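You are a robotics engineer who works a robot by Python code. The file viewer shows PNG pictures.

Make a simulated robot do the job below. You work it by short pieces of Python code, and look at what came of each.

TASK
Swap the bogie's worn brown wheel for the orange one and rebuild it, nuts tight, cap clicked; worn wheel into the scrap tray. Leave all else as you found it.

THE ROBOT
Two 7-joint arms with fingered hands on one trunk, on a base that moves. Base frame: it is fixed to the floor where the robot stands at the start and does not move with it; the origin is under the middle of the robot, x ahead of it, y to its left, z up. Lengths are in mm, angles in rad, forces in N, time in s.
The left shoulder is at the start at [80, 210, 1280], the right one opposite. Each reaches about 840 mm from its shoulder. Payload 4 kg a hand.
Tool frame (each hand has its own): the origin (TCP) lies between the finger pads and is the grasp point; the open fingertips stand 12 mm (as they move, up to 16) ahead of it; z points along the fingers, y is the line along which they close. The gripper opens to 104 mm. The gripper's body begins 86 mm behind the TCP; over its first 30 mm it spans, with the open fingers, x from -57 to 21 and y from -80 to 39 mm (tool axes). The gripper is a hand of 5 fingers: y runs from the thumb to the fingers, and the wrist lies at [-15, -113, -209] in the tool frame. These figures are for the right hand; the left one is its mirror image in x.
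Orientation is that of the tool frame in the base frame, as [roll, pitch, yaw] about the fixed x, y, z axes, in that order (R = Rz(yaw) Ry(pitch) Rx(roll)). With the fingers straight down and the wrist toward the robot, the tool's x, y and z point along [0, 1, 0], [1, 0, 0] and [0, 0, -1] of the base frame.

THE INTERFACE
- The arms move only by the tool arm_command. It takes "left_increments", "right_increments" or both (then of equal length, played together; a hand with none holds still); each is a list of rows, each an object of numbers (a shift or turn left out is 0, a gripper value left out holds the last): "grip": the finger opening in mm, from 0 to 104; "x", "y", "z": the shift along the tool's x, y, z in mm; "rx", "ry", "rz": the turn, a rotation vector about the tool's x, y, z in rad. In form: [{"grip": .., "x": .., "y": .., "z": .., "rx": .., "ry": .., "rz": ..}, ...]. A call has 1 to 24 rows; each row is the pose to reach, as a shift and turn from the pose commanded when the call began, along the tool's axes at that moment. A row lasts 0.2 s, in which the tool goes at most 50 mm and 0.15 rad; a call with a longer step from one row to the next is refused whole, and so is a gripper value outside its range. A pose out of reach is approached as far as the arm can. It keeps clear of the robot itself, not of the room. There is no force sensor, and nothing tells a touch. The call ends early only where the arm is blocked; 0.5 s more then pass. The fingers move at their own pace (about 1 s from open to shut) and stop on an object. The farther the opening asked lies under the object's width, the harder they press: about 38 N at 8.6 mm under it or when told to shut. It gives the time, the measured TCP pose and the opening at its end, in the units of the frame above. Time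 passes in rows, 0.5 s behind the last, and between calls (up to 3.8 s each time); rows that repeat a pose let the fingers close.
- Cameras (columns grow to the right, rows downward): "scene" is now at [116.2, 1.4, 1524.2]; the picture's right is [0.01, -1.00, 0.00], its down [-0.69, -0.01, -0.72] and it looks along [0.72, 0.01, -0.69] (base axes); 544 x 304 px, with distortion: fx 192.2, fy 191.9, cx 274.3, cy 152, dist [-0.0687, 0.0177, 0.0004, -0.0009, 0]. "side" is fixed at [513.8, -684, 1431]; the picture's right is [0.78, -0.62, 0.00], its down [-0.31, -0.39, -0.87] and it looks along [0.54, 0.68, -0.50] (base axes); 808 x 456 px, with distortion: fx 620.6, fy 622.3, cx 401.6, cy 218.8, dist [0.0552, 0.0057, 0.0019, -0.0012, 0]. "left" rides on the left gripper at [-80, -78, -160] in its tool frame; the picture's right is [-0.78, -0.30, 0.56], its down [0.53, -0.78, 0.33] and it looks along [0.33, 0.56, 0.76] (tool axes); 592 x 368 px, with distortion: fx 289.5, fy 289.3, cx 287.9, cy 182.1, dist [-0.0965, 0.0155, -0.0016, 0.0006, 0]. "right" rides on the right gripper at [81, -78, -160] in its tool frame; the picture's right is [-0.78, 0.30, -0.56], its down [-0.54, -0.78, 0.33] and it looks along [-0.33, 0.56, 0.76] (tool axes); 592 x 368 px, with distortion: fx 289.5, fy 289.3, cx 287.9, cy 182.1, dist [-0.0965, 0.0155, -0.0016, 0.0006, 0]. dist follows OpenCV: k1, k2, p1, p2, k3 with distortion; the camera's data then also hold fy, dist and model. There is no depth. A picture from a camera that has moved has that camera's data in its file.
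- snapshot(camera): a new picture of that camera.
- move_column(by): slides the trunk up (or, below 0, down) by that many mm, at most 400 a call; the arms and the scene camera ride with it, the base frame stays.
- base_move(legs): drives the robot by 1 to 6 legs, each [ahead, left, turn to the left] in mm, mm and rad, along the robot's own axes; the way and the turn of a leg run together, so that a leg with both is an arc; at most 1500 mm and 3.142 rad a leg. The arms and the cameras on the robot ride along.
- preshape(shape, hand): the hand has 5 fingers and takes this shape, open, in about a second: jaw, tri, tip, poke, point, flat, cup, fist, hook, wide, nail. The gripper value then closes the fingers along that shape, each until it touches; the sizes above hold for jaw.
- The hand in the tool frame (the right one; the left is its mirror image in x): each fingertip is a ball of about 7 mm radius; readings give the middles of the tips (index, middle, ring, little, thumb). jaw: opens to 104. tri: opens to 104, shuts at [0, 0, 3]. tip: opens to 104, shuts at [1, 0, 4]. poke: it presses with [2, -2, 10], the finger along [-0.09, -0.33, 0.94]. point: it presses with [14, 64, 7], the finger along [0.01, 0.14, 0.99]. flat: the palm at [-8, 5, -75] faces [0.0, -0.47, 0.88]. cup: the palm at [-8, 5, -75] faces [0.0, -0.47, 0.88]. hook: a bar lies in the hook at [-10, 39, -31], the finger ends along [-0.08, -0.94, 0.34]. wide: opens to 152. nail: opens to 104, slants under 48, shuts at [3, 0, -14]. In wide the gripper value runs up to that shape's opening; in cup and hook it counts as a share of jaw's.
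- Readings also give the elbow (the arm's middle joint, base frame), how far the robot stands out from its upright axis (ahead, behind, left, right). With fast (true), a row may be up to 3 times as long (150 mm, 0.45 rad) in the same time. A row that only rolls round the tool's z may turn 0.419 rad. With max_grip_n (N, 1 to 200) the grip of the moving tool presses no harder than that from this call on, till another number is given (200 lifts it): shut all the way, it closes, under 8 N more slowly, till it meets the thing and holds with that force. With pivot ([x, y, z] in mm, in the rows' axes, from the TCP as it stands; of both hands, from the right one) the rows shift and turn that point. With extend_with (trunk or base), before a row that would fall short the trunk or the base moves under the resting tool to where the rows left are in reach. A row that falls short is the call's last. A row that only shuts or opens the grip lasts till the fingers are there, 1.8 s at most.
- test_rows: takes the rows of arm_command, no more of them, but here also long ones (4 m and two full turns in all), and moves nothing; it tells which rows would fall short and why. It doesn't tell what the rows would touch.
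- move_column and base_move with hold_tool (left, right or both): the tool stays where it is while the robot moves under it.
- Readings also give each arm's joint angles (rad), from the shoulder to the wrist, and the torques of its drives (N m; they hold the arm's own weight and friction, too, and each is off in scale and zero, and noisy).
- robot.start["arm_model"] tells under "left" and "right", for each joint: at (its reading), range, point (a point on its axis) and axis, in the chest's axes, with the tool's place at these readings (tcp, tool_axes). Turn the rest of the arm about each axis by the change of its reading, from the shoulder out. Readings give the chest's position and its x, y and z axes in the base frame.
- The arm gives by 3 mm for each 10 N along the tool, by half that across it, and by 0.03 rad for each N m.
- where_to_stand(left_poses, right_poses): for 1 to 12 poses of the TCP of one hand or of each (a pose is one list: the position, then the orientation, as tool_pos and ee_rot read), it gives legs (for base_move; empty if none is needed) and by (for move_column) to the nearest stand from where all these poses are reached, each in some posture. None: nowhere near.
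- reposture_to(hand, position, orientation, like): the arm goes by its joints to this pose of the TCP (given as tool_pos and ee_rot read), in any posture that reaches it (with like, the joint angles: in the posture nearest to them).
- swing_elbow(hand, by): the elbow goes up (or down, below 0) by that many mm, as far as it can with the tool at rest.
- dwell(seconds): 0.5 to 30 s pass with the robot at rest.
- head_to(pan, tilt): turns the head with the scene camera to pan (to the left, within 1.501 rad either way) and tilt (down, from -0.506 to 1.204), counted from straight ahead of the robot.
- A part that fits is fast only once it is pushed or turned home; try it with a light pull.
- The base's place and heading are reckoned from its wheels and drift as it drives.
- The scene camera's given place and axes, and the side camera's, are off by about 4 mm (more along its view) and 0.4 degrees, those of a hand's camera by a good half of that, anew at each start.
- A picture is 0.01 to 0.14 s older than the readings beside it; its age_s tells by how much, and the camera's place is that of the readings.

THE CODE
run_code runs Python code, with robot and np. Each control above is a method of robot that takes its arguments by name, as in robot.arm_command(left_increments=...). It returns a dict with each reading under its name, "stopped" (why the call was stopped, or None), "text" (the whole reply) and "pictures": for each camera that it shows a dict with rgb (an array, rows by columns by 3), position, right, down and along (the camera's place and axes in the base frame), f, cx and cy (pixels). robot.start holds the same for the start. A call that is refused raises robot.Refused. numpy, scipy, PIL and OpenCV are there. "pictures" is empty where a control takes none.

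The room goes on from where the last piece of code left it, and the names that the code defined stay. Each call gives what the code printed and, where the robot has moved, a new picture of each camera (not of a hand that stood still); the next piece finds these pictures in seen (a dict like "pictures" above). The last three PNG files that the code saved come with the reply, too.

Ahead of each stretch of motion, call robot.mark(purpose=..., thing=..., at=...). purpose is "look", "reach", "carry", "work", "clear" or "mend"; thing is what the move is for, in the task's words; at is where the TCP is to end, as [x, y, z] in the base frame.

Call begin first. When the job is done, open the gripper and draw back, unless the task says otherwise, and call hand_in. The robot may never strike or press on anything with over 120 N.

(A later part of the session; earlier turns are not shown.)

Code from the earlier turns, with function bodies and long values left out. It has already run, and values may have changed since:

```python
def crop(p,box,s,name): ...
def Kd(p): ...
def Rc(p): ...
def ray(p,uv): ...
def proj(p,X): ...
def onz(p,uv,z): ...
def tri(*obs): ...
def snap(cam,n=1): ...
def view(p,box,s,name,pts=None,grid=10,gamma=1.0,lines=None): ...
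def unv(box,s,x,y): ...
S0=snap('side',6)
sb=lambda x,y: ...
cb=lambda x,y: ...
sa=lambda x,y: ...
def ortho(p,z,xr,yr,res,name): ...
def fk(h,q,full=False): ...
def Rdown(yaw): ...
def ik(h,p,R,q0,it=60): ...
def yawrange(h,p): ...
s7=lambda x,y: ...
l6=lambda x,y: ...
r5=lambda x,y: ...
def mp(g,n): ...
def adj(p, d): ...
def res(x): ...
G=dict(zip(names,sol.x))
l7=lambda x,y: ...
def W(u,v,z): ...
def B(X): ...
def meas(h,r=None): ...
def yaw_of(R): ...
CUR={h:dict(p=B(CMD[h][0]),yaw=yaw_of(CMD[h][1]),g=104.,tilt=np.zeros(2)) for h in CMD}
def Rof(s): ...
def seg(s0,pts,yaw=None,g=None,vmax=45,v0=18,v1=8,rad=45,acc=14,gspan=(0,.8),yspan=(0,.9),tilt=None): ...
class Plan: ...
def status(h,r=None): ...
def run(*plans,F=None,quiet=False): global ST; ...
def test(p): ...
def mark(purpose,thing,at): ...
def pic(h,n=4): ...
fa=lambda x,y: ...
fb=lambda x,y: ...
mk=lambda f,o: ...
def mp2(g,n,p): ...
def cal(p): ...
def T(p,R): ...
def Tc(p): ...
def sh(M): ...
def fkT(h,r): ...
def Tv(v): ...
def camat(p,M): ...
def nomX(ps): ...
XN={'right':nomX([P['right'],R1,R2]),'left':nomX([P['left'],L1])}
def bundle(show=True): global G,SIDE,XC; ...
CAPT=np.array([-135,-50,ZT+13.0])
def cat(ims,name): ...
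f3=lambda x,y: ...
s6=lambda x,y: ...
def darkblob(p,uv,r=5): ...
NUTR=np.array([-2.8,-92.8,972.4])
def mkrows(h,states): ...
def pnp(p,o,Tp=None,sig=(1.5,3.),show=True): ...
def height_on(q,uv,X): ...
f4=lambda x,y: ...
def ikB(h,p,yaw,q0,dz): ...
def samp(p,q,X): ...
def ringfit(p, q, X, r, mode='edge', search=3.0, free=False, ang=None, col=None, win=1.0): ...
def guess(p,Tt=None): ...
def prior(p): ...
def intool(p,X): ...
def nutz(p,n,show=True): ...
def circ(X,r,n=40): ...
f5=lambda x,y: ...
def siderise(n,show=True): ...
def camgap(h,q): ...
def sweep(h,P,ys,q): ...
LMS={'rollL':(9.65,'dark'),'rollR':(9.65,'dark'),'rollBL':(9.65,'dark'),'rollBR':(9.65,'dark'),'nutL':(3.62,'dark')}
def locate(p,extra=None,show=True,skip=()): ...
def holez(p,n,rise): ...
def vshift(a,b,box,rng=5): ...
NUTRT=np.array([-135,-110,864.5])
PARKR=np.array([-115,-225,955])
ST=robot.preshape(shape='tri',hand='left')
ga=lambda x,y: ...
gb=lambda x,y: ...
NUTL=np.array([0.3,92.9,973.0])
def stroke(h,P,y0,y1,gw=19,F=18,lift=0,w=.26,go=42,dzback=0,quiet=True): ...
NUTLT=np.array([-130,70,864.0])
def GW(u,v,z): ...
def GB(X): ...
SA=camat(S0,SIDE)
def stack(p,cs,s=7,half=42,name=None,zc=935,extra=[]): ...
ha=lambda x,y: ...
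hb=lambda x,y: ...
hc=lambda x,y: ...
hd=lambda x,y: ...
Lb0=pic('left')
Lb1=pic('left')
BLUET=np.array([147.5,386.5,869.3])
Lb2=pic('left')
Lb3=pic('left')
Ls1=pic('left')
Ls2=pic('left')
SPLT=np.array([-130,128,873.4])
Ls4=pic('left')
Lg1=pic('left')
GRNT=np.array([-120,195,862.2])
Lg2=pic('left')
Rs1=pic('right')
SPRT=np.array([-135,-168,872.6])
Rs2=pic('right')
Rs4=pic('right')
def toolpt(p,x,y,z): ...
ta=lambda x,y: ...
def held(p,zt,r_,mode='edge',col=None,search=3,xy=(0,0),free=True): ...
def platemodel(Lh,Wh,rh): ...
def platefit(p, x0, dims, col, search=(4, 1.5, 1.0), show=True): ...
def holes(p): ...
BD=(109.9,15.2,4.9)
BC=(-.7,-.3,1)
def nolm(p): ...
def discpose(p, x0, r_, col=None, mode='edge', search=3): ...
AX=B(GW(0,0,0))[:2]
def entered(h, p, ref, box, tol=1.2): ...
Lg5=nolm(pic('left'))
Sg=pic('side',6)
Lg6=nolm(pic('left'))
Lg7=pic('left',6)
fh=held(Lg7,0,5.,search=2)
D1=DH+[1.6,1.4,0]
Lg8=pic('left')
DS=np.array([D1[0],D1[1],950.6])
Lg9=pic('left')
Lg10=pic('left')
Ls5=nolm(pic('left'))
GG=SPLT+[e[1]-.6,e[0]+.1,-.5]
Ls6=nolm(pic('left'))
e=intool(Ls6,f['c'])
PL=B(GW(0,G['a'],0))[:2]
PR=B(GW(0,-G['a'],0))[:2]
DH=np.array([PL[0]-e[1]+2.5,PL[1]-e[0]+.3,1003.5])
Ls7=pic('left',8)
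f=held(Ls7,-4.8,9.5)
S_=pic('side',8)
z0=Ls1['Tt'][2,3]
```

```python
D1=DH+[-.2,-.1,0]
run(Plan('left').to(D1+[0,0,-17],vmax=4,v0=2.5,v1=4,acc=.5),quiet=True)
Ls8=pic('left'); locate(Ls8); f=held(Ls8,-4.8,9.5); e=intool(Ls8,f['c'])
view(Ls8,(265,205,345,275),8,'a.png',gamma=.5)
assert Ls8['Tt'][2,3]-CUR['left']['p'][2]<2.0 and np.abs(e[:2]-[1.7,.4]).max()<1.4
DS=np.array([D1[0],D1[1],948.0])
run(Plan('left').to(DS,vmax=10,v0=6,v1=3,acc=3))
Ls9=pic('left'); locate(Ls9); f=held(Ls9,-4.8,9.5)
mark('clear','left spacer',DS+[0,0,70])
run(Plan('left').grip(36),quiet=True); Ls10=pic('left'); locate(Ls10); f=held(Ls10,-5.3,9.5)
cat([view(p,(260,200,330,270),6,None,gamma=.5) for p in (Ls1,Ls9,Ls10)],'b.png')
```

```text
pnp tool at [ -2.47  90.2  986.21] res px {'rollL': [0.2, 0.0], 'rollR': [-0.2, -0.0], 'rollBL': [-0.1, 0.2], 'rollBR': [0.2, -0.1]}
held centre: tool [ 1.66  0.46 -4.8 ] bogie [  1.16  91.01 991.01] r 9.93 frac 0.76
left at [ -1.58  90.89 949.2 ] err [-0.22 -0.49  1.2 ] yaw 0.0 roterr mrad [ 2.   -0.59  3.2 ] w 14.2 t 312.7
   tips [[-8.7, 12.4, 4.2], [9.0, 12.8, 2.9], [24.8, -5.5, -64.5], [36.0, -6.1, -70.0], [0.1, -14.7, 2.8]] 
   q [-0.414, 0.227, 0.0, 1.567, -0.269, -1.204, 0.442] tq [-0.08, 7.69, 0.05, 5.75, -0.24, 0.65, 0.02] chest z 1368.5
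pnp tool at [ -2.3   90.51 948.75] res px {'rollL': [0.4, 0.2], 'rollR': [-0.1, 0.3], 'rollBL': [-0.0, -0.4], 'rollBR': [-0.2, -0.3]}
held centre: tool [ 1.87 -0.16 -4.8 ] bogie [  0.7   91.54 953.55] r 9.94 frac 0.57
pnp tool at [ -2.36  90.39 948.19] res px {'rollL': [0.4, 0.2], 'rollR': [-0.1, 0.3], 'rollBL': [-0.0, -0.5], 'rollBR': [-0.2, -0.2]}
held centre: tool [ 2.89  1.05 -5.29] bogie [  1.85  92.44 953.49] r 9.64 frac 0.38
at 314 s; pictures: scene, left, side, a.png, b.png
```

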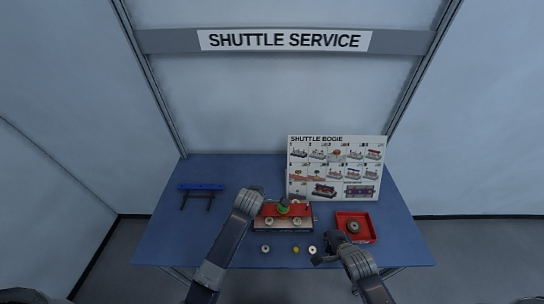

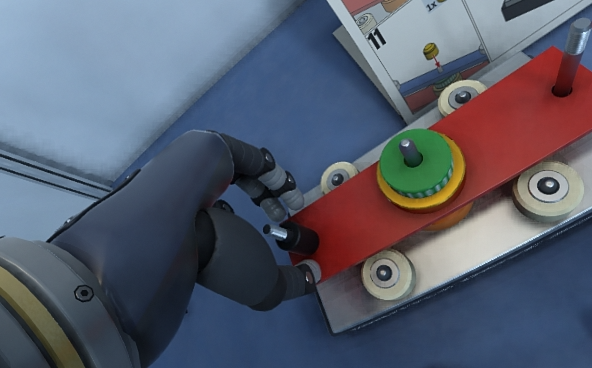

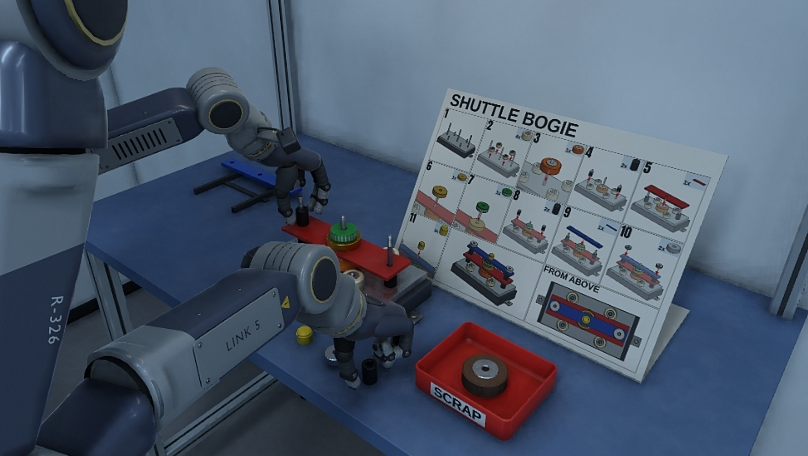

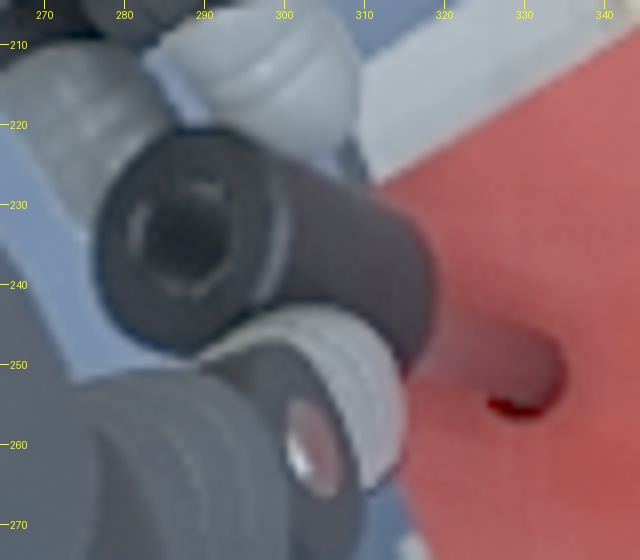

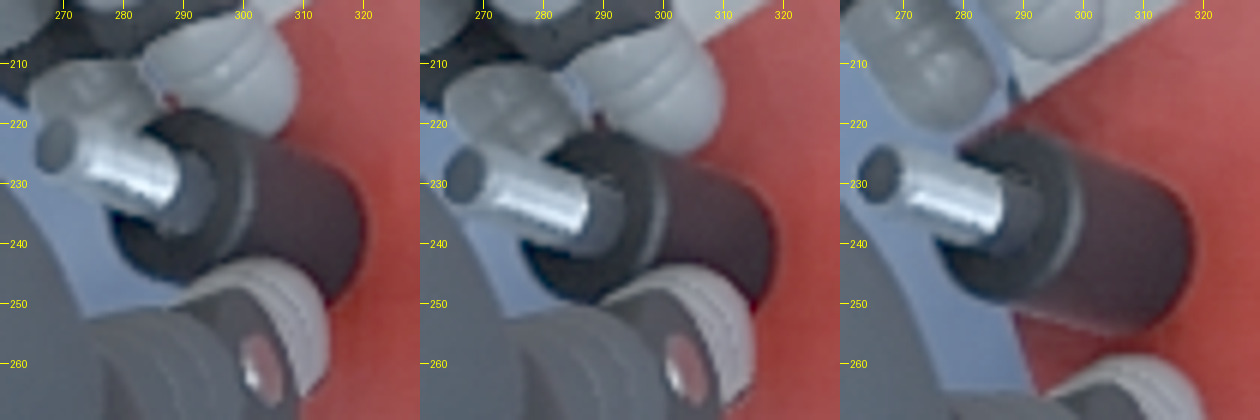

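```python
mark('reach','blue plate',BLUET)
run(Plan('left').to(DS+[0,0,72],BLUET+[0,0,135],BLUET+[0,0,30],g=50,rad=[26,80],v0=12,v1=8,gspan=(.2,.8)),quiet=True)
Lb4=nolm(pic('left'))
Rs6=nolm(pic('right'))
for p,z in ((Rs1,-5.25),(Rs2,-5.25),(nolm(Rs4),-4.0)): held(p,z,9.8)
zt=-(878.6-Rs6['Tt'][2,3]); print('zt',zt); f=held(Rs6,-7.2,9.8); e=intool(Rs6,f['c'])
mark('reach','right spacer',SPRT)
GG=CUR['right']['p']+[e[1]-.7,e[0]-.2,1.5]; print(GG)
run(Plan('right').to(GG,g=30,vmax=5,v0=5,v1=5).grip(10),F=7)
Rs7=nolm(pic('right')); f=held(Rs7,-5.5,9.8); e=intool(Rs7,f['c'])
assert ST['right_gripper_width']>12
DH=np.array([PR[0]-e[1]+1.7,PR[1]-e[0]-1.3,1002.0])
mark('carry','right spacer',(DH[0],DH[1],947))
run(Plan('right').to(GG+[0,0,150],DH+[0,0,16],DH,rad=[80,14],v0=10,v1=5,acc=11))
Rs8=pic('right',8); locate(Rs8); f=held(Rs8,-5.5,9.8)
S_=pic('side',8); z0=Rs8['Tt'][2,3]
cat([view(Rs8,(230,205,310,275),8,None,gamma=.5,pts=f['pts'],lines=[proj(Rs8['fit'],circ(GW(0,-G['a'],z),r_)) for z,r_ in((z0+5.5,9.8),(z0-22,9.5),(G['zn'],3.5))]),view(S_,(365,195,415,255),10,None,gamma=.5,lines=[proj(SA,circ(GW(0,-G['a'],z),r_)) for z,r_ in((z0+5.5,9.8),(z0-22,9.5))])],'a.png')
view(Rs1,(230,205,310,275),8,'b.png',gamma=.5,lines=[proj(Rs1['fit'],circ(GW(0,-G['a'],z),r_)) for z,r_ in((954,9.8),(926.5,9.5),(G['zn'],3.5))])
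```

```text
held centre: tool [ 1.02  0.62 -5.25] bogie [  0.15 -91.59 954.  ] r 9.89 frac 0.40
held centre: tool [ 0.69  0.5  -5.25] bogie [  -0.68  -91.74 1015.79] r 9.93 frac 0.47
held centre: tool [ 1.06 -0.13 -4.  ] bogie [-133.48 -167.33  878.33] r 9.78 frac 0.58
zt -6.980401147561338
held centre: tool [ 1.15  1.03 -7.2 ] bogie [-132.87 -167.34  878.82] r 9.80 frac 0.69
[-134.67 -167.05  873.1 ]
right at [-137.15 -167.4   873.2 ] err [-2.48 -0.35  0.1 ] yaw 0.0 roterr mrad [-6.   -1.58 -2.79] w 14.8 t 319.4
   tips [[8.0, 11.5, 2.9], [-8.5, 14.6, 4.0], [-24.7, -6.6, -61.2], [-35.7, -8.2, -66.3], [0.4, -13.8, 1.6]] 
   q [-0.625, -0.417, 0.401, 1.824, -0.035, -0.813, 0.314] tq [-0.27, 0.1, 0.88, 6.29, -0.19, 0.8, 0.02] chest z 1369.9
held centre: tool [-0.92  0.54 -5.5 ] bogie [-133.07 -168.62  878.58] r 9.84 frac 0.53
right at [  -2.14  -90.58 1001.9 ] err [ 0.18  1.   -0.1 ] yaw 0.0 roterr mrad [-8.   -1.59 -0.79] w 14.5 t 322.2
   tips [[8.9, 11.9, 2.3], [-9.0, 13.0, 3.8], [-25.4, -4.9, -66.2], [-36.6, -6.3, -69.9], [0.8, -13.6, 3.4]] 
   q [-0.667, 0.264, 0.504, 1.752, -0.215, -1.335, 0.108] tq [-0.09, 6.48, -0.8, 5.54, -0.04, 0.95, -0.01] chest z 1370.4
pnp tool at [  -2.86  -89.77 1002.76] res px {'rollL': [-0.1, 0.1], 'rollR': [-0.1, 0.1], 'rollBL': [0.2, -0.0], 'rollBR': [0.0, -0.3]}
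held centre: tool [-0.98  0.2  -5.49] bogie [   0.81  -91.54 1008.26] r 9.68 frac 0.53
at 322 s; pictures: scene, right, left, side, a.png, b.png
```

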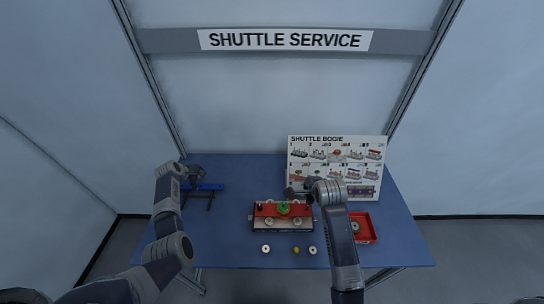

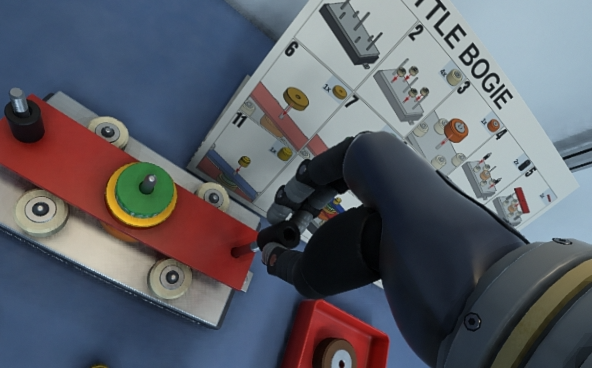

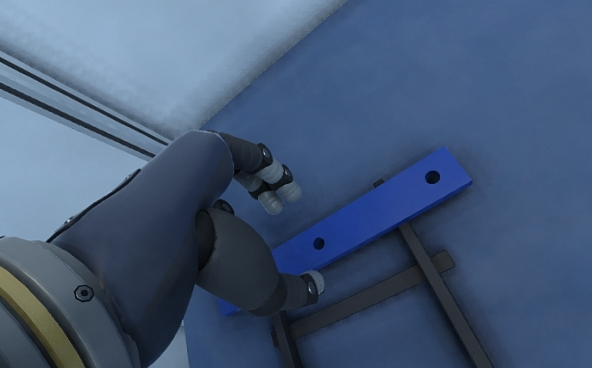

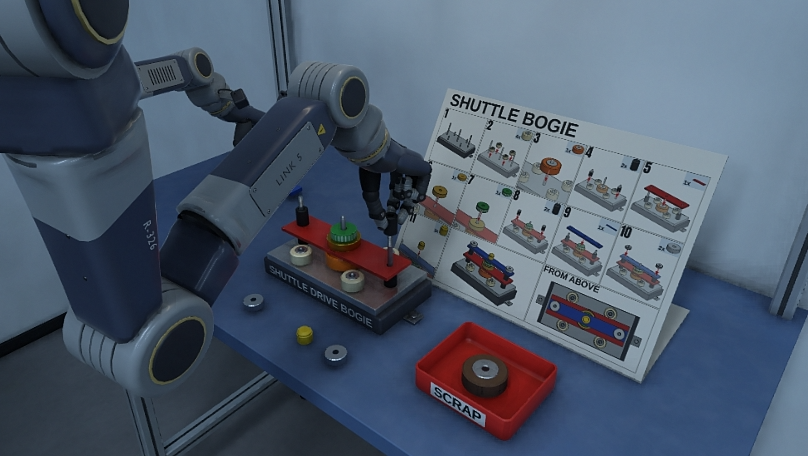

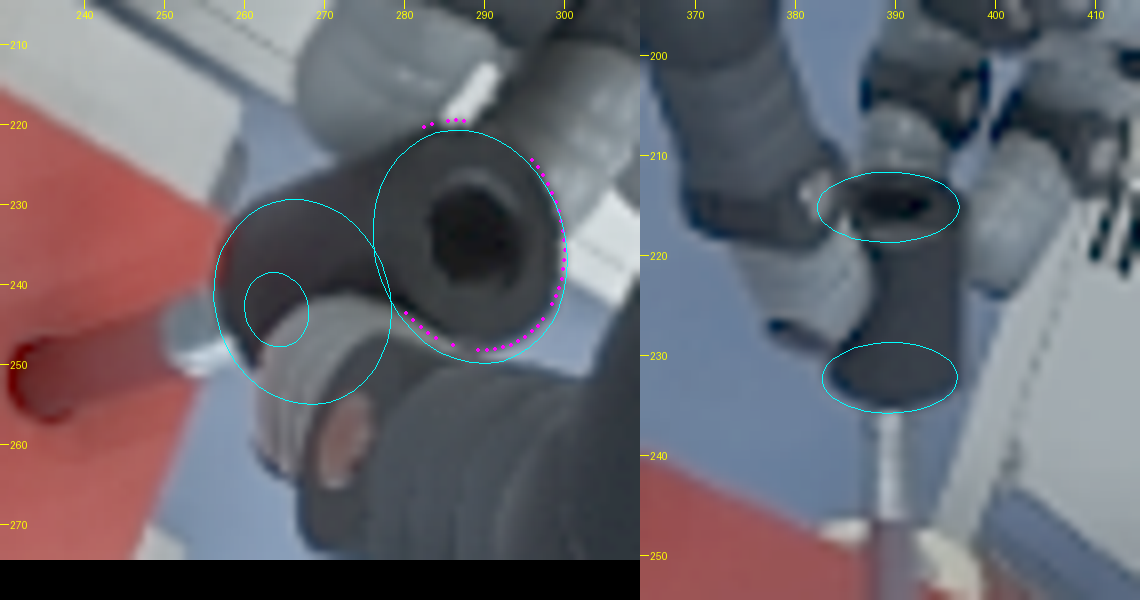

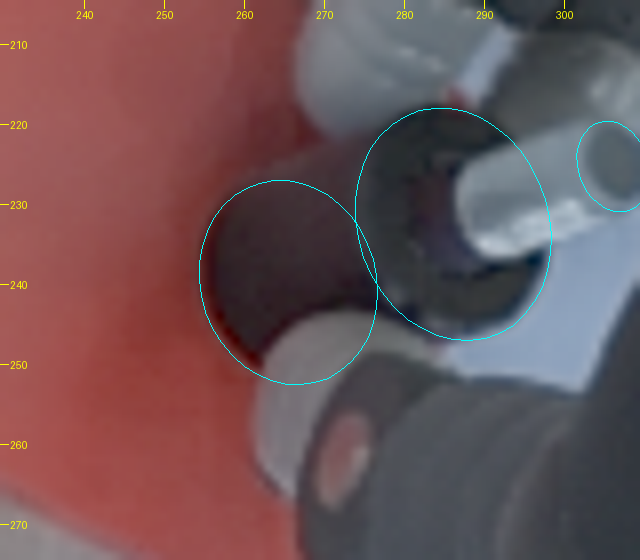

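```python
D1=DH+[-.7,-.3,0]
run(Plan('right').to(D1+[0,0,-2],D1+[0,0,-17],rad=1,vmax=4,v0=2.5,v1=4,acc=.5),quiet=True)
Rs9=pic('right'); locate(Rs9); f=held(Rs9,-5.5,9.8); e=intool(Rs9,f['c'])
view(Rs9,(230,205,310,275),8,'a.png',gamma=.5)
assert Rs9['Tt'][2,3]-CUR['right']['p'][2]<2.8 and np.abs(e[:2]-[-1,.2]).max()<1.4
DS=np.array([D1[0],D1[1],947.0])
run(Plan('right').to(DS,vmax=10,v0=6,v1=3,acc=3))
Rs10=pic('right'); locate(Rs10); f=held(Rs10,-5.5,9.8)
mark('clear','right spacer',DS+[0,0,70])
run(Plan('right').grip(36),quiet=True); Rs11=pic('right'); locate(Rs11); f=held(Rs11,-5.5,9.8)
cat([view(p,(245,200,315,270),6,None,gamma=.5) for p in (Rs1,Rs10,Rs11)],'b.png')
```

```text
pnp tool at [ -4.66 -90.62 986.44] res px {'rollL': [-0.0, 0.2], 'rollR': [-0.0, -0.1], 'rollBL': [0.0, -0.1]}
held centre: tool [-1.09 -0.06 -5.5 ] bogie [ -1.24 -92.52 991.94] r 9.67 frac 0.46
right at [ -3.39 -91.12 949.1 ] err [-0.37  0.75  2.1 ] yaw 0.0 roterr mrad [-8.   -2.58 -2.79] w 14.2 t 325.4
   tips [[8.2, 12.2, 3.0], [-9.4, 14.0, 3.0], [-25.4, -4.9, -66.2], [-36.6, -6.3, -69.9], [0.7, -14.0, 2.5]] 
   q [-0.674, 0.18, 0.497, 1.642, -0.195, -1.161, 0.164] tq [0.34, 5.04, 0.16, 5.46, -0.49, 0.66, -0.05] chest z 1370.4
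pnp tool at [ -4.35 -90.1  948.98] res px {'rollL': [-0.0, 0.2], 'rollR': [-0.1, -0.0], 'rollBL': [0.1, -0.2]}
held centre: tool [-0.87  0.36 -5.49] bogie [ -0.52 -91.77 954.48] r 9.76 frac 0.39
pnp tool at [ -4.37 -91.05 948.61] res px {'rollL': [-0.0, 0.2], 'rollR': [-0.2, 0.0], 'rollBL': [0.1, -0.1], 'rollBR': [0.1, -0.3]}
held centre: tool [-0.22  0.42 -5.5 ] bogie [ -0.48 -92.07 954.11] r 9.79 frac 0.46
at 327 s; pictures: scene, right, side, a.png, b.png
```

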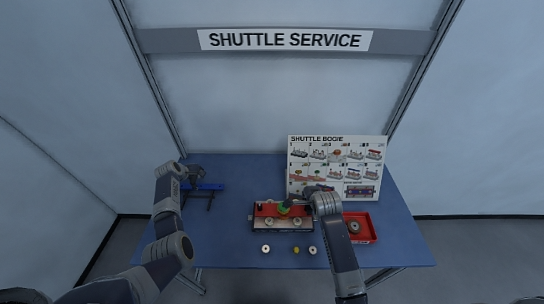

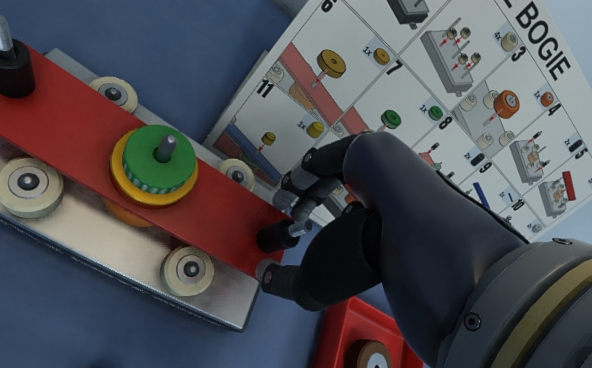

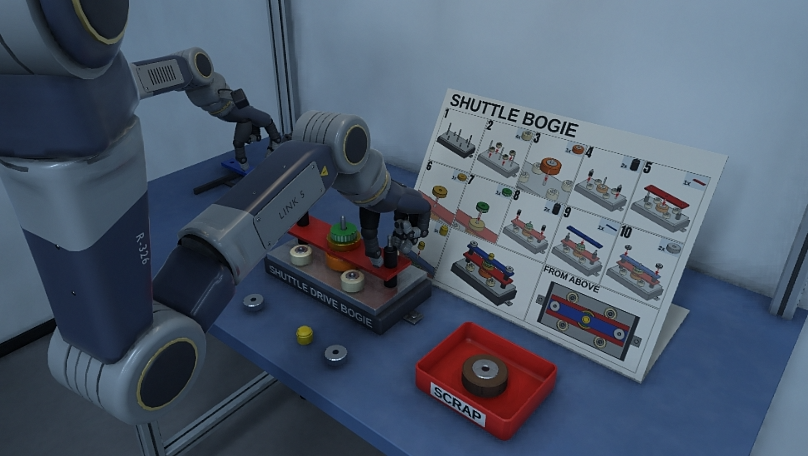

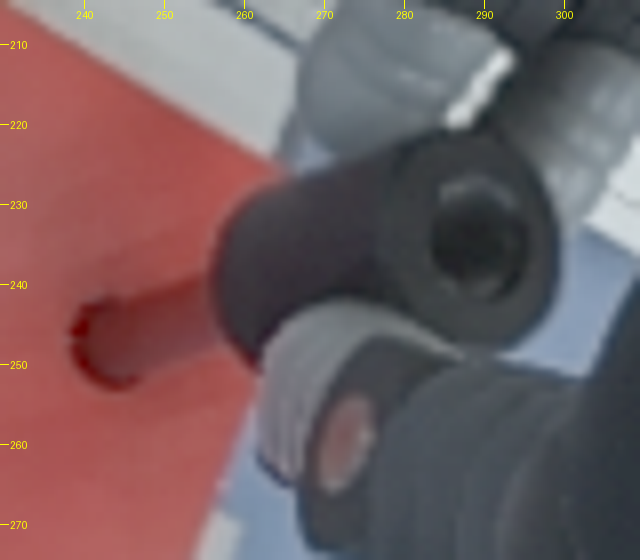

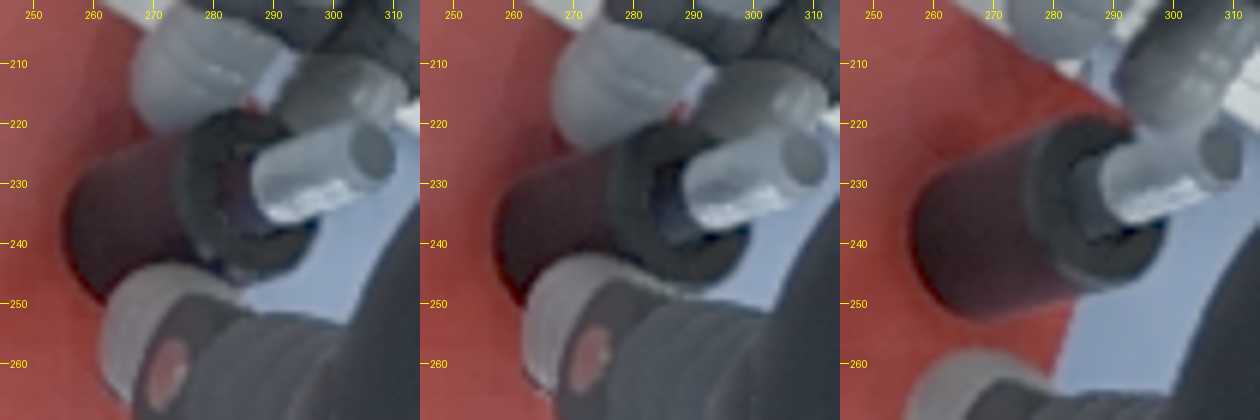

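```python
ch=np.array(ST['chest position']); CA=np.array(ST['chest axes']).T
def armpts(h,q):
    x,R,pts,axs=fk(h,q,True); w=lambda a:B(ch+CA@a)
    return dict(elbow=w(pts[3]),wrist=w(pts[5]),cam=w(x+R@XN[h][:3,3]),tcp=w(x),sh=w(pts[1]))
def segd(a,b,c,d):
    t=np.linspace(0,1,25)[:,None]; return np.linalg.norm((a+(b-a)*t)[:,None]-(c+(d-c)*t)[None],axis=2).min()
def armgap(ql,qr):
    L,R=armpts('left',ql),armpts('right',qr); S=lambda A:{'upper':(A['sh'],A['elbow']),'fore':(A['elbow'],A['wrist']),'hand':(A['wrist'],A['tcp']),'cam':(A['cam'],A['cam'])}
    return sorted((round(segd(*a,*b)),i,j) for i,a in S(L).items() for j,b in S(R).items())[:3]
qr,_=ikB('right',NUTRT+[0,0,18],0,np.array([-0.625,-0.417,0.401,1.824,-0.035,-0.813,0.314]),0)
print(armgap([-0.562,0.382,-0.084,1.426,-0.353,-1.286,0.661],qr))
for p in (Lb0,Lb1,Lb2,Lb3): platefit(p,[-.9,-.2,.5,0,0,0],BD,BC)
print(holes(Lb0))
Lb4=nolm(pic('left')); platefit(Lb4,[0,0,31,0,0,0],BD,BC,search=(6,3,1.5,1))
view(Lb4,(190,110,510,360),4,'a.png',gamma=.7,pts=Lb4['plpts'])
```

```text
[(148, 'fore', 'cam'), (154, 'hand', 'cam'), (163, 'cam', 'cam')]
plate in tool [-0.93  0.08 -0.75] rot mrad [36.83 -3.26  6.18] {'hC': (15, 0.3), 'back': (41, 0.0), 'right': (19, 0.02), 'hL': (5, -0.05), 'left': (9, -0.0), 'front': (48, 0.0), 'hR': (15, 0.09)}
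plate in tool [-1.35 -0.52 -0.38] rot mrad [23.28 13.63 -0.73] {'hC': (19, -0.1), 'back': (41, -0.0), 'right': (18, -0.01), 'hL': (14, -0.17), 'left': (5, -0.13), 'front': (49, 0.01), 'hR': (20, -0.2)}
plate in tool [-0.8  -0.49 -0.62] rot mrad [25.11 -2.37  4.85] {'hC': (23, -0.33), 'back': (40, 0.0), 'right': (19, -0.0), 'hL': (16, -0.1), 'left': (7, 0.0), 'front': (47, -0.01), 'hR': (21, -0.29)}
plate in tool [-1.21 -0.87 -1.67] rot mrad [24.16 -3.08  5.25] {'hC': (22, -0.2), 'back': (45, 0.0), 'right': (19, 0.03), 'hL': (14, -0.09), 'left': (7, -0.0), 'front': (47, -0.0), 'hR': (18, -0.28)}
[[ -0.03   0.   961.74]
 [  0.25   0.   961.8 ]
 [  0.54   0.   961.86]]
plate in tool [-2.46 -1.98 29.67] rot mrad [23.2   2.8   2.78] {'hC': (19, -0.21), 'back': (50, -0.0), 'right': (19, -0.02), 'left': (10, -0.04), 'front': (47, -0.0), 'hR': (24, -0.21)}
at 327 s; pictures: a.png
```

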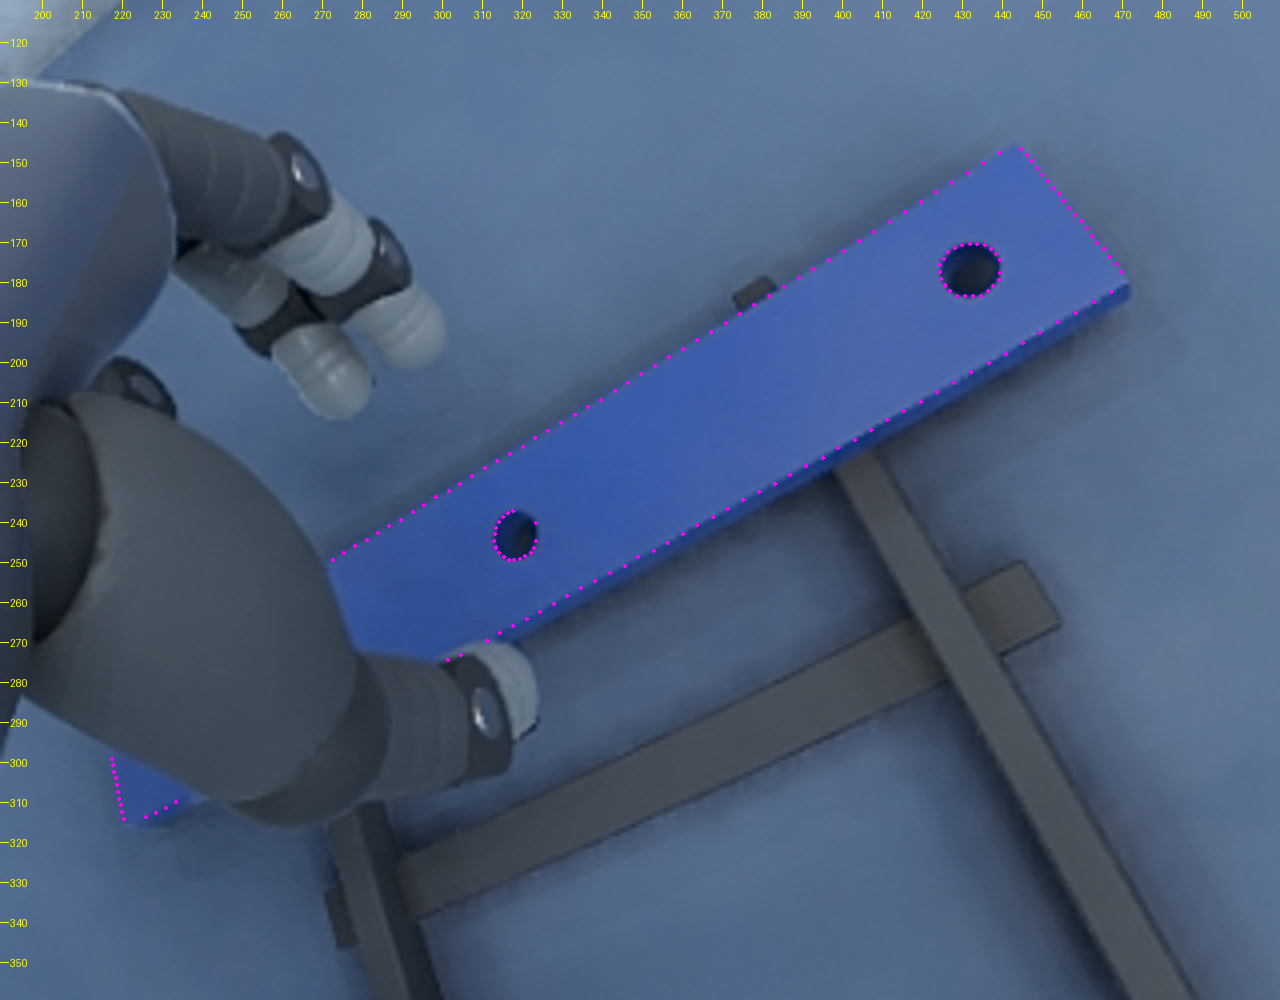

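```python
mark('reach','right nut',NUTRT+[0,0,18])
run(Plan('right').to(DS+[0,0,70],NUTRT+[0,0,135],NUTRT+[1,1.5,18],g=44,rad=[26,70],v0=12,v1=8,gspan=(.2,.8)),quiet=True)
x=Lb4['pl']; BG=CUR['left']['p']+[x[1]+.5,x[0]+.4,-(x[2]+.4)]; print(BG)
mark('reach','blue plate',BG)
run(Plan('left').to(BG+[0,0,14],BG,g=46,vmax=14,v0=12,v1=5,rad=8).grip(23),F=16)
Lb5=pic('left'); x=platefit(Lb5,[-.4,-.5,-.5,.02,0,0],BD,BC)
assert ST['left_gripper_width']>23.5
BH=np.array([AX[0]-x[1]+1.5,AX[1]-x[0]+.6,988.0])
mark('carry','blue plate',(BH[0],BH[1],960))
run(Plan('left').to(BG+[0,0,135],(15,170,1004),BH+[0,0,15],BH,yaw=float(x[5]-.003),rad=[85,60,14],v0=7,v1=4,acc=9,vmax=42))
Lb6=pic('left',6); locate(Lb6); platefit(Lb6,Lb5['pl'],BD,BC); print(holes(Lb6))
S_=pic('side',8)
M=Lb6['Tt']@Tv(Lb6['pl'])
view(S_,(270,160,420,260),9,'b.png',gamma=.6,lines=[proj(SA,[GW(0,v,z) for z in(930,1000)]) for v in(-G['a'],0,G['a'])]+[proj(SA,circ((M@[x,0,0,1])[:3],4.9)) for x in(-G['a'],0,G['a'])])
```

```text
[146.02 384.44 869.23]
left at [144.65 385.74 869.8 ] err [-1.37  1.3   0.57] yaw 0.0 roterr mrad [2.   1.59 1.21] w 26.2 t 331.8
   tips [[-7.6, 18.9, 3.8], [8.9, 19.2, 3.9], [24.7, -7.7, -60.2], [35.8, -7.4, -67.2], [0.4, -20.3, 2.1]] 
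   q [0.257, 0.73, 0.243, 0.611, 0.176, -0.747, -0.574] tq [0.08, 14.32, -0.4, 6.57, 0.34, 0.69, -0.03] chest z 1370.5
plate in tool [ 0.11 -0.29 -1.2 ] rot mrad [23.85 -1.2  -3.23] {'hC': (21, -0.3), 'back': (42, 0.0), 'right': (19, -0.01), 'hL': (18, -0.1), 'left': (6, -0.14), 'front': (50, -0.01), 'hR': (23, -0.2)}
left at [ -3.59   1.82 988.5 ] err [-2.06  0.5   0.5 ] yaw -0.006 roterr mrad [-1.99  1.6   0.43] w 26.5 t 336.3
   tips [[-9.4, 19.1, 4.1], [8.9, 19.2, 3.9], [24.5, -3.9, -65.9], [36.9, -6.1, -71.0], [-0.4, -20.1, 1.8]] 
   q [-0.567, 0.407, -0.077, 1.484, -0.349, -1.363, 0.632] tq [0.19, 10.46, 0.01, 6.69, -0.55, 0.79, 0.02] chest z 1370.1
pnp tool at [ -3.57   1.18 987.96] res px {'rollL': [0.2, -0.0], 'rollR': [-0.1, 0.0]}
plate in tool [-0.02 -0.06 -1.1 ] rot mrad [34.86 -4.57  7.91] {'hC': (22, -0.21), 'back': (41, 0.0), 'right': (19, -0.02), 'hL': (14, -0.01), 'left': (6, -0.15), 'front': (49, -0.0), 'hR': (23, -0.28)}
[[ -1.36   0.34 989.61]
 [ -0.31   0.33 989.06]
 [  0.75   0.32 988.5 ]]
at 336 s; pictures: scene, right, left, side, b.png
```

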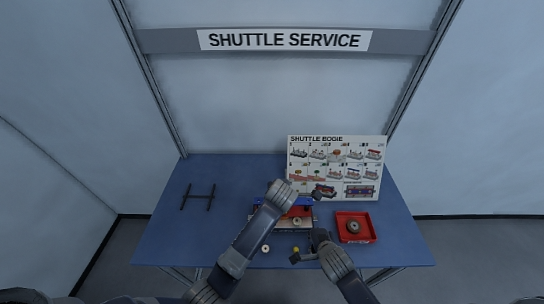

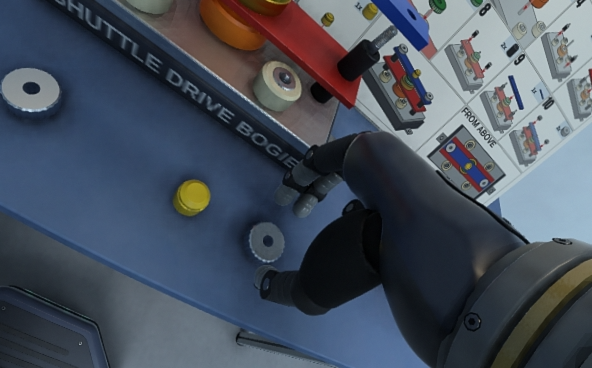

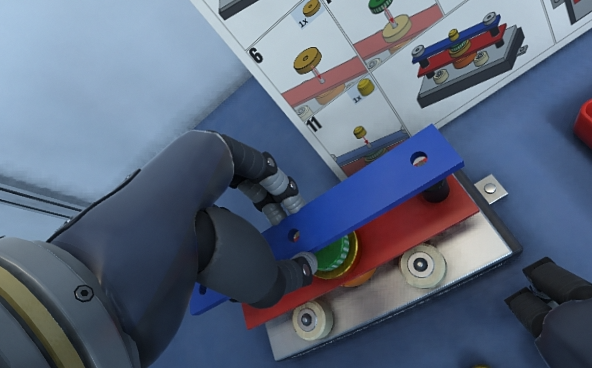

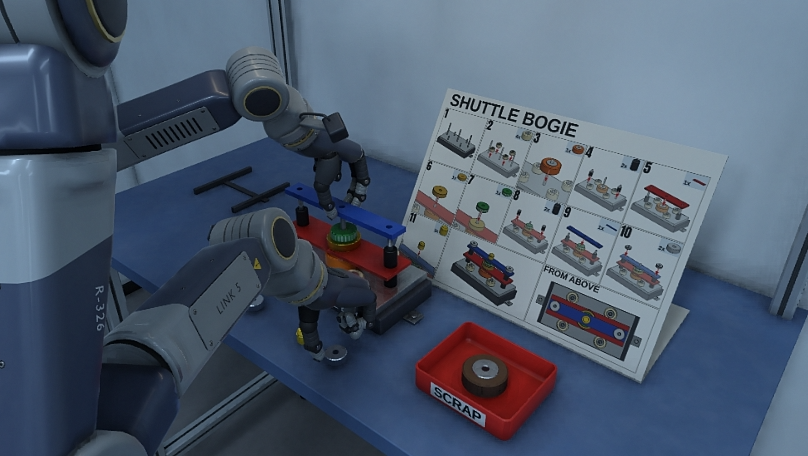

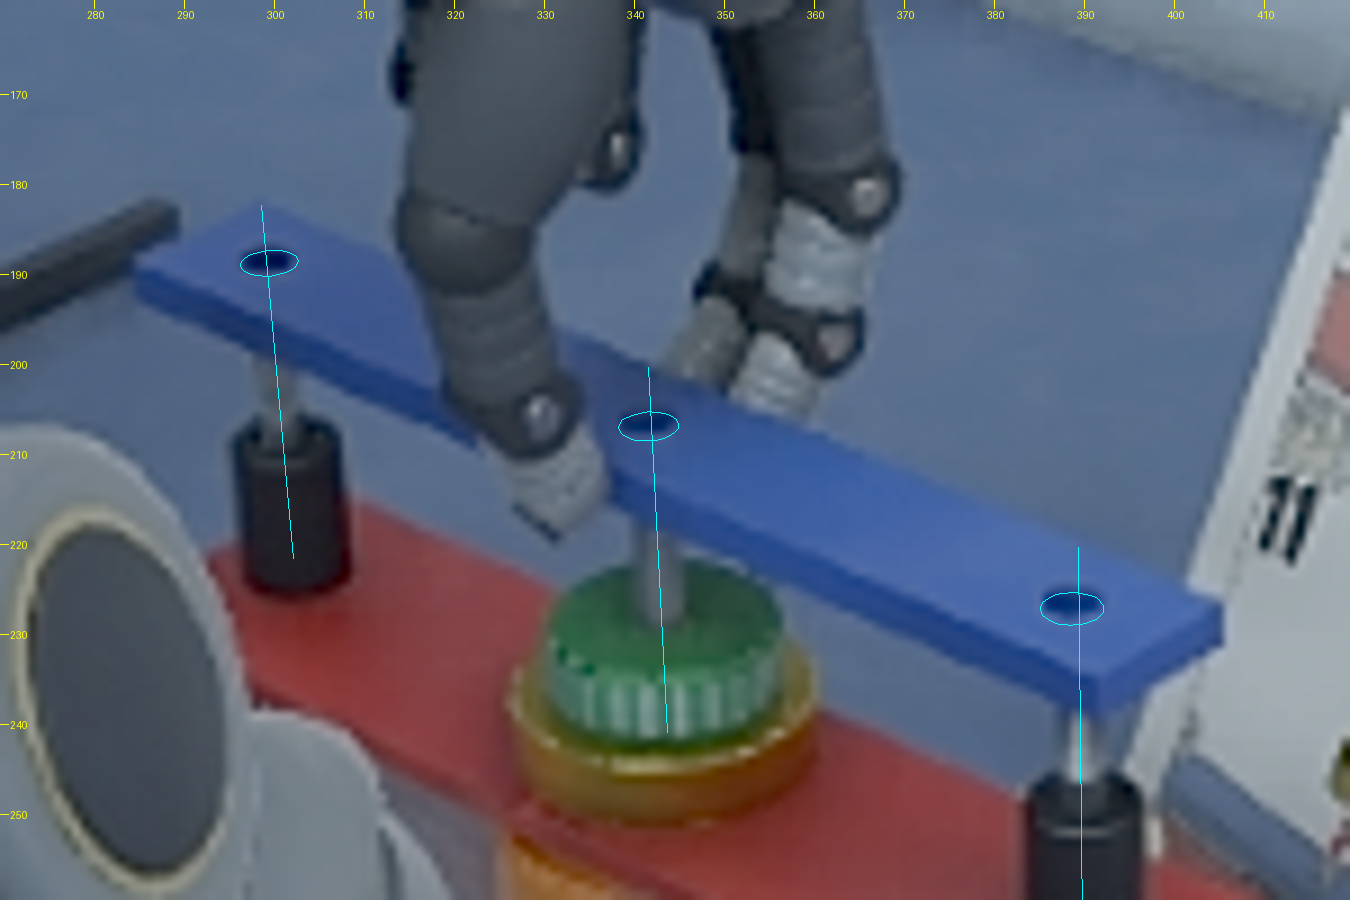

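```python
import inspect
print(CUR)
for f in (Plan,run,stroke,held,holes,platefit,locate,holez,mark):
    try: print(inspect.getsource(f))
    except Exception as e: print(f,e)
print(BH, NUTLT,NUTRT,NUTL,NUTR,CAPT,PARKR)
```

```text
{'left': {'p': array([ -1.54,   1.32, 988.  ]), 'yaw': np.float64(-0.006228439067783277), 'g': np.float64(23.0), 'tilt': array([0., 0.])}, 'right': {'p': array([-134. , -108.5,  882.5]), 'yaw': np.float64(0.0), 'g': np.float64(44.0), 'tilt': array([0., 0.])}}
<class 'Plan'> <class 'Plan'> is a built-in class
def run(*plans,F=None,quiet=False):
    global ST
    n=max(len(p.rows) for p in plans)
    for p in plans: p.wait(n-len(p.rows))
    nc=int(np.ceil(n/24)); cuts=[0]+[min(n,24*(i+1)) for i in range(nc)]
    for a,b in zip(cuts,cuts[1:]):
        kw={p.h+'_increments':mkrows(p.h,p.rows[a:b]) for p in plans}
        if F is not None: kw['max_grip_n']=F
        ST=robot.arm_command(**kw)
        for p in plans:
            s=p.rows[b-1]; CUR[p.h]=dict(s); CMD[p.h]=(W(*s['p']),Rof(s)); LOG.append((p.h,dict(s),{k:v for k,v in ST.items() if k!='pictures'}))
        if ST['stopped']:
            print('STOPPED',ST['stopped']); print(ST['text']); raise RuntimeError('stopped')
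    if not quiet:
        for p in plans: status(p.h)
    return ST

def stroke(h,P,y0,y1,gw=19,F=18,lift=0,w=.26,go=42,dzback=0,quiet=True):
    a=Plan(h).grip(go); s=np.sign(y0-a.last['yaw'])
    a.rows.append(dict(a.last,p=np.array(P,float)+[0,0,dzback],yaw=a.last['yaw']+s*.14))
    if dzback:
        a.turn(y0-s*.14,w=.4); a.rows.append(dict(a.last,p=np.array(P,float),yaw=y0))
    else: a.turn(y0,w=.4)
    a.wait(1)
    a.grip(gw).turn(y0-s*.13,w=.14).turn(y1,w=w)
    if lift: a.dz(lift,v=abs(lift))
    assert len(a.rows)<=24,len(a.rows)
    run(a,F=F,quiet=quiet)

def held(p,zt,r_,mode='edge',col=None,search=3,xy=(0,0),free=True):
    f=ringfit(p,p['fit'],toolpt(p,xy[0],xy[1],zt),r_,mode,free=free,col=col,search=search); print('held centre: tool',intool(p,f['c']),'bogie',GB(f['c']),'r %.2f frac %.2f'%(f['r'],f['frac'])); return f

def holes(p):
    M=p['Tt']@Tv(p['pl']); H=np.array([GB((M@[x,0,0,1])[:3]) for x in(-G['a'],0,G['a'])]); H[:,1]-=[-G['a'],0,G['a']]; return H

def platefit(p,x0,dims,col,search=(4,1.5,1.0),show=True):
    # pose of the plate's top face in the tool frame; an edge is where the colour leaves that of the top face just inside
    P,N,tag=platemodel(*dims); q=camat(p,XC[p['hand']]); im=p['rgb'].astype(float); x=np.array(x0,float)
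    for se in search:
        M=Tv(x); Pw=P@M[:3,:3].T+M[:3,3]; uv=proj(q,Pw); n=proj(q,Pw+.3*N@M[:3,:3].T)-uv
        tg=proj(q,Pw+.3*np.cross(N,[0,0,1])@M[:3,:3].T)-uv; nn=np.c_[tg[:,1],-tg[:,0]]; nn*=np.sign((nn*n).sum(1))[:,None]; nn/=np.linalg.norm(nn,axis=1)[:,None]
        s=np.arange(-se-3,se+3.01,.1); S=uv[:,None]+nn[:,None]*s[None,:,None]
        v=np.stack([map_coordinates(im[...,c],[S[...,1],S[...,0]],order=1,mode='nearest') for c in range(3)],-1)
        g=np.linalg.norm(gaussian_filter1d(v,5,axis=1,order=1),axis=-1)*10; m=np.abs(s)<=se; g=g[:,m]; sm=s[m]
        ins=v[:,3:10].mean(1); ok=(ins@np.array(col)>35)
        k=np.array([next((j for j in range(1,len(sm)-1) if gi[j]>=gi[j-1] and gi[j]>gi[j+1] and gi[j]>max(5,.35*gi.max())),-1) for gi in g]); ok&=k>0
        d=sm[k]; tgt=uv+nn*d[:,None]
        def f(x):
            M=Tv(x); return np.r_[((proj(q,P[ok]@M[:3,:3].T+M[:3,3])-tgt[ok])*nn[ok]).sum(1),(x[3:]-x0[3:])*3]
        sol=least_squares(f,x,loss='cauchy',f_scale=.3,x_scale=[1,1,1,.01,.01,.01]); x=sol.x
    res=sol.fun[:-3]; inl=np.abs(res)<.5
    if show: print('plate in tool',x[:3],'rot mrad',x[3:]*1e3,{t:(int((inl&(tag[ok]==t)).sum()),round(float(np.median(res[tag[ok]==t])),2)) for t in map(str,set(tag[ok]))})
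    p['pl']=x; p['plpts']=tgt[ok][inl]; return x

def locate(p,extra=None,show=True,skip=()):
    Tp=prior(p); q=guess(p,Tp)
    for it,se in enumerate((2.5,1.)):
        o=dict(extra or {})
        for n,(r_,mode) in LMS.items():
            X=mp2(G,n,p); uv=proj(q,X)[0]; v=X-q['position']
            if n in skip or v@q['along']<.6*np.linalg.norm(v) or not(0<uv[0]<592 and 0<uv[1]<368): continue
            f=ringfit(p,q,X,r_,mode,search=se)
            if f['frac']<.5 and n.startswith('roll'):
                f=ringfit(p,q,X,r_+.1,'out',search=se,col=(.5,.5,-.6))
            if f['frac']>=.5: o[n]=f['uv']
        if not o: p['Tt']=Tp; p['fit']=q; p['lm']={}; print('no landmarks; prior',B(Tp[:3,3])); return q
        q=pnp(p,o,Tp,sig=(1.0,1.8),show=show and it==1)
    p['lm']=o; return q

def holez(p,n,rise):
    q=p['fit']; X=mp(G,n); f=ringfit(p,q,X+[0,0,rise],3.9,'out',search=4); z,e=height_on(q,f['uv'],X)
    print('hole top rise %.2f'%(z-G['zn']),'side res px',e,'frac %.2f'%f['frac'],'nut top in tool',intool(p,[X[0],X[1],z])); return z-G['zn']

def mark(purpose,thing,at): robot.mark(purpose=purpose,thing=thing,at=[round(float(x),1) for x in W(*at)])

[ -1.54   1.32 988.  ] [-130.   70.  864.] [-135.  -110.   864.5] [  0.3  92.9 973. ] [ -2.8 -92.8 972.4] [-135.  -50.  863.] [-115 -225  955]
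at 336 s; pictures: none, as the robot has not moved
```

```python
mark('carry','blue plate',(-1.1,1.0,960.3))
BH2=BH+[.4,-.3,-4]
run(Plan('left').to(BH2,yaw=.004,vmax=4,v0=2,v1=2,acc=.5).wait(1))
Lb7=pic('left','Lb7'); locate(Lb7); platefit(Lb7,Lb6['pl'],BD,BC); print(holes(Lb7))
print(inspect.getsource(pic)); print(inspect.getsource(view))
```

```text
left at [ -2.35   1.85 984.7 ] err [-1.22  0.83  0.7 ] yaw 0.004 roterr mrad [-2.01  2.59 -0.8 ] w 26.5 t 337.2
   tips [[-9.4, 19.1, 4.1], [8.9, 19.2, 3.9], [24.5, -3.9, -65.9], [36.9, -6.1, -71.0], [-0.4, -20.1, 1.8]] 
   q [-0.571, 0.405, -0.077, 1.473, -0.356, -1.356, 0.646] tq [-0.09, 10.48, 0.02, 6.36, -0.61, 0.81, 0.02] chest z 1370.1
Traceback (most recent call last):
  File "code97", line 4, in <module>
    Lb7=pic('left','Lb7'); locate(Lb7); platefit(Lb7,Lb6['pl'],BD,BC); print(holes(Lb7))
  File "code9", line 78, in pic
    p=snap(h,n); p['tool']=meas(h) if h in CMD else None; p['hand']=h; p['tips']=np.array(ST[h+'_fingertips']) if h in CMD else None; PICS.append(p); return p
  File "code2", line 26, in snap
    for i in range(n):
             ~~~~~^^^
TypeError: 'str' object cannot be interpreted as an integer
at 337 s; pictures: scene, left, side
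```

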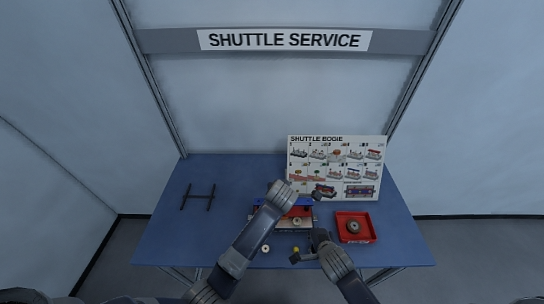

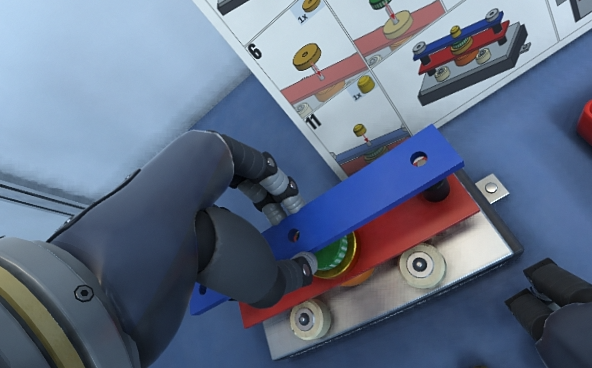

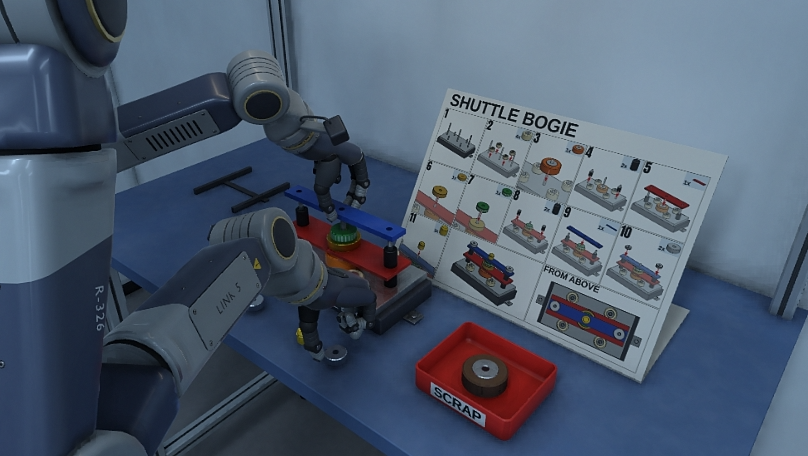

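```python
Lb7=pic('left'); locate(Lb7); platefit(Lb7,Lb6['pl'],BD,BC); print(holes(Lb7))
```

```text
pnp tool at [ -3.71   1.52 984.74] res px {'rollR': [0.0, 0.0]}
plate in tool [-0.03 -0.07 -1.1 ] rot mrad [33.98 -4.76  7.98] {'hC': (21, -0.21), 'back': (40, -0.1), 'right': (19, 0.01), 'hL': (14, -0.09), 'left': (5, -0.11), 'front': (50, 0.0), 'hR': (21, -0.2)}
[[ -0.63   0.67 986.46]
 [ -0.45   0.66 985.85]
 [ -0.27   0.66 985.24]]
at 337 s; pictures: none, as the robot has not moved
```

```python
q=Lb7['fit']
print(LMS, Lb6['lm'])
for n,(r_,mode) in LMS.items():
    X=mp2(G,n,Lb7); uv=proj(q,X)[0]
    if 0<uv[0]<592 and 0<uv[1]<368:
        f=ringfit(Lb7,q,X,r_,mode,search=2); print(n,uv,f['uv'],f['frac'])
L=[proj(q,circ(mp2(G,n,Lb7),r_)) for n,(r_,m) in LMS.items() if n.startswith('roll')]
L+=[proj(q,circ(GW(0,-G['a'],975.6),4))]
view(Lb7,(270,120,500,350),4.5,'a.png',gamma=.8,lines=L,grid=20)
print(holes(Lb6))
```

```text
{'rollL': (9.65, 'dark'), 'rollR': (9.65, 'dark'), 'rollBL': (9.65, 'dark'), 'rollBR': (9.65, 'dark')} {'rollL': array([306.31, 319.17]), 'rollR': array([419.97, 264.05])}
rollL [304.34 318.5 ] [303.8  318.55] 0.5277777777777778
rollR [419.26 264.06] [419.2  264.03] 0.9722222222222222
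rollBL [278.4  238.37] [276.4  238.95] 0.25
rollBR [371.85 181.24] [373.44 178.42] 0.2361111111111111
[[ -1.36   0.34 989.61]
 [ -0.31   0.33 989.06]
 [  0.75   0.32 988.5 ]]
at 337 s; pictures: a.png
```

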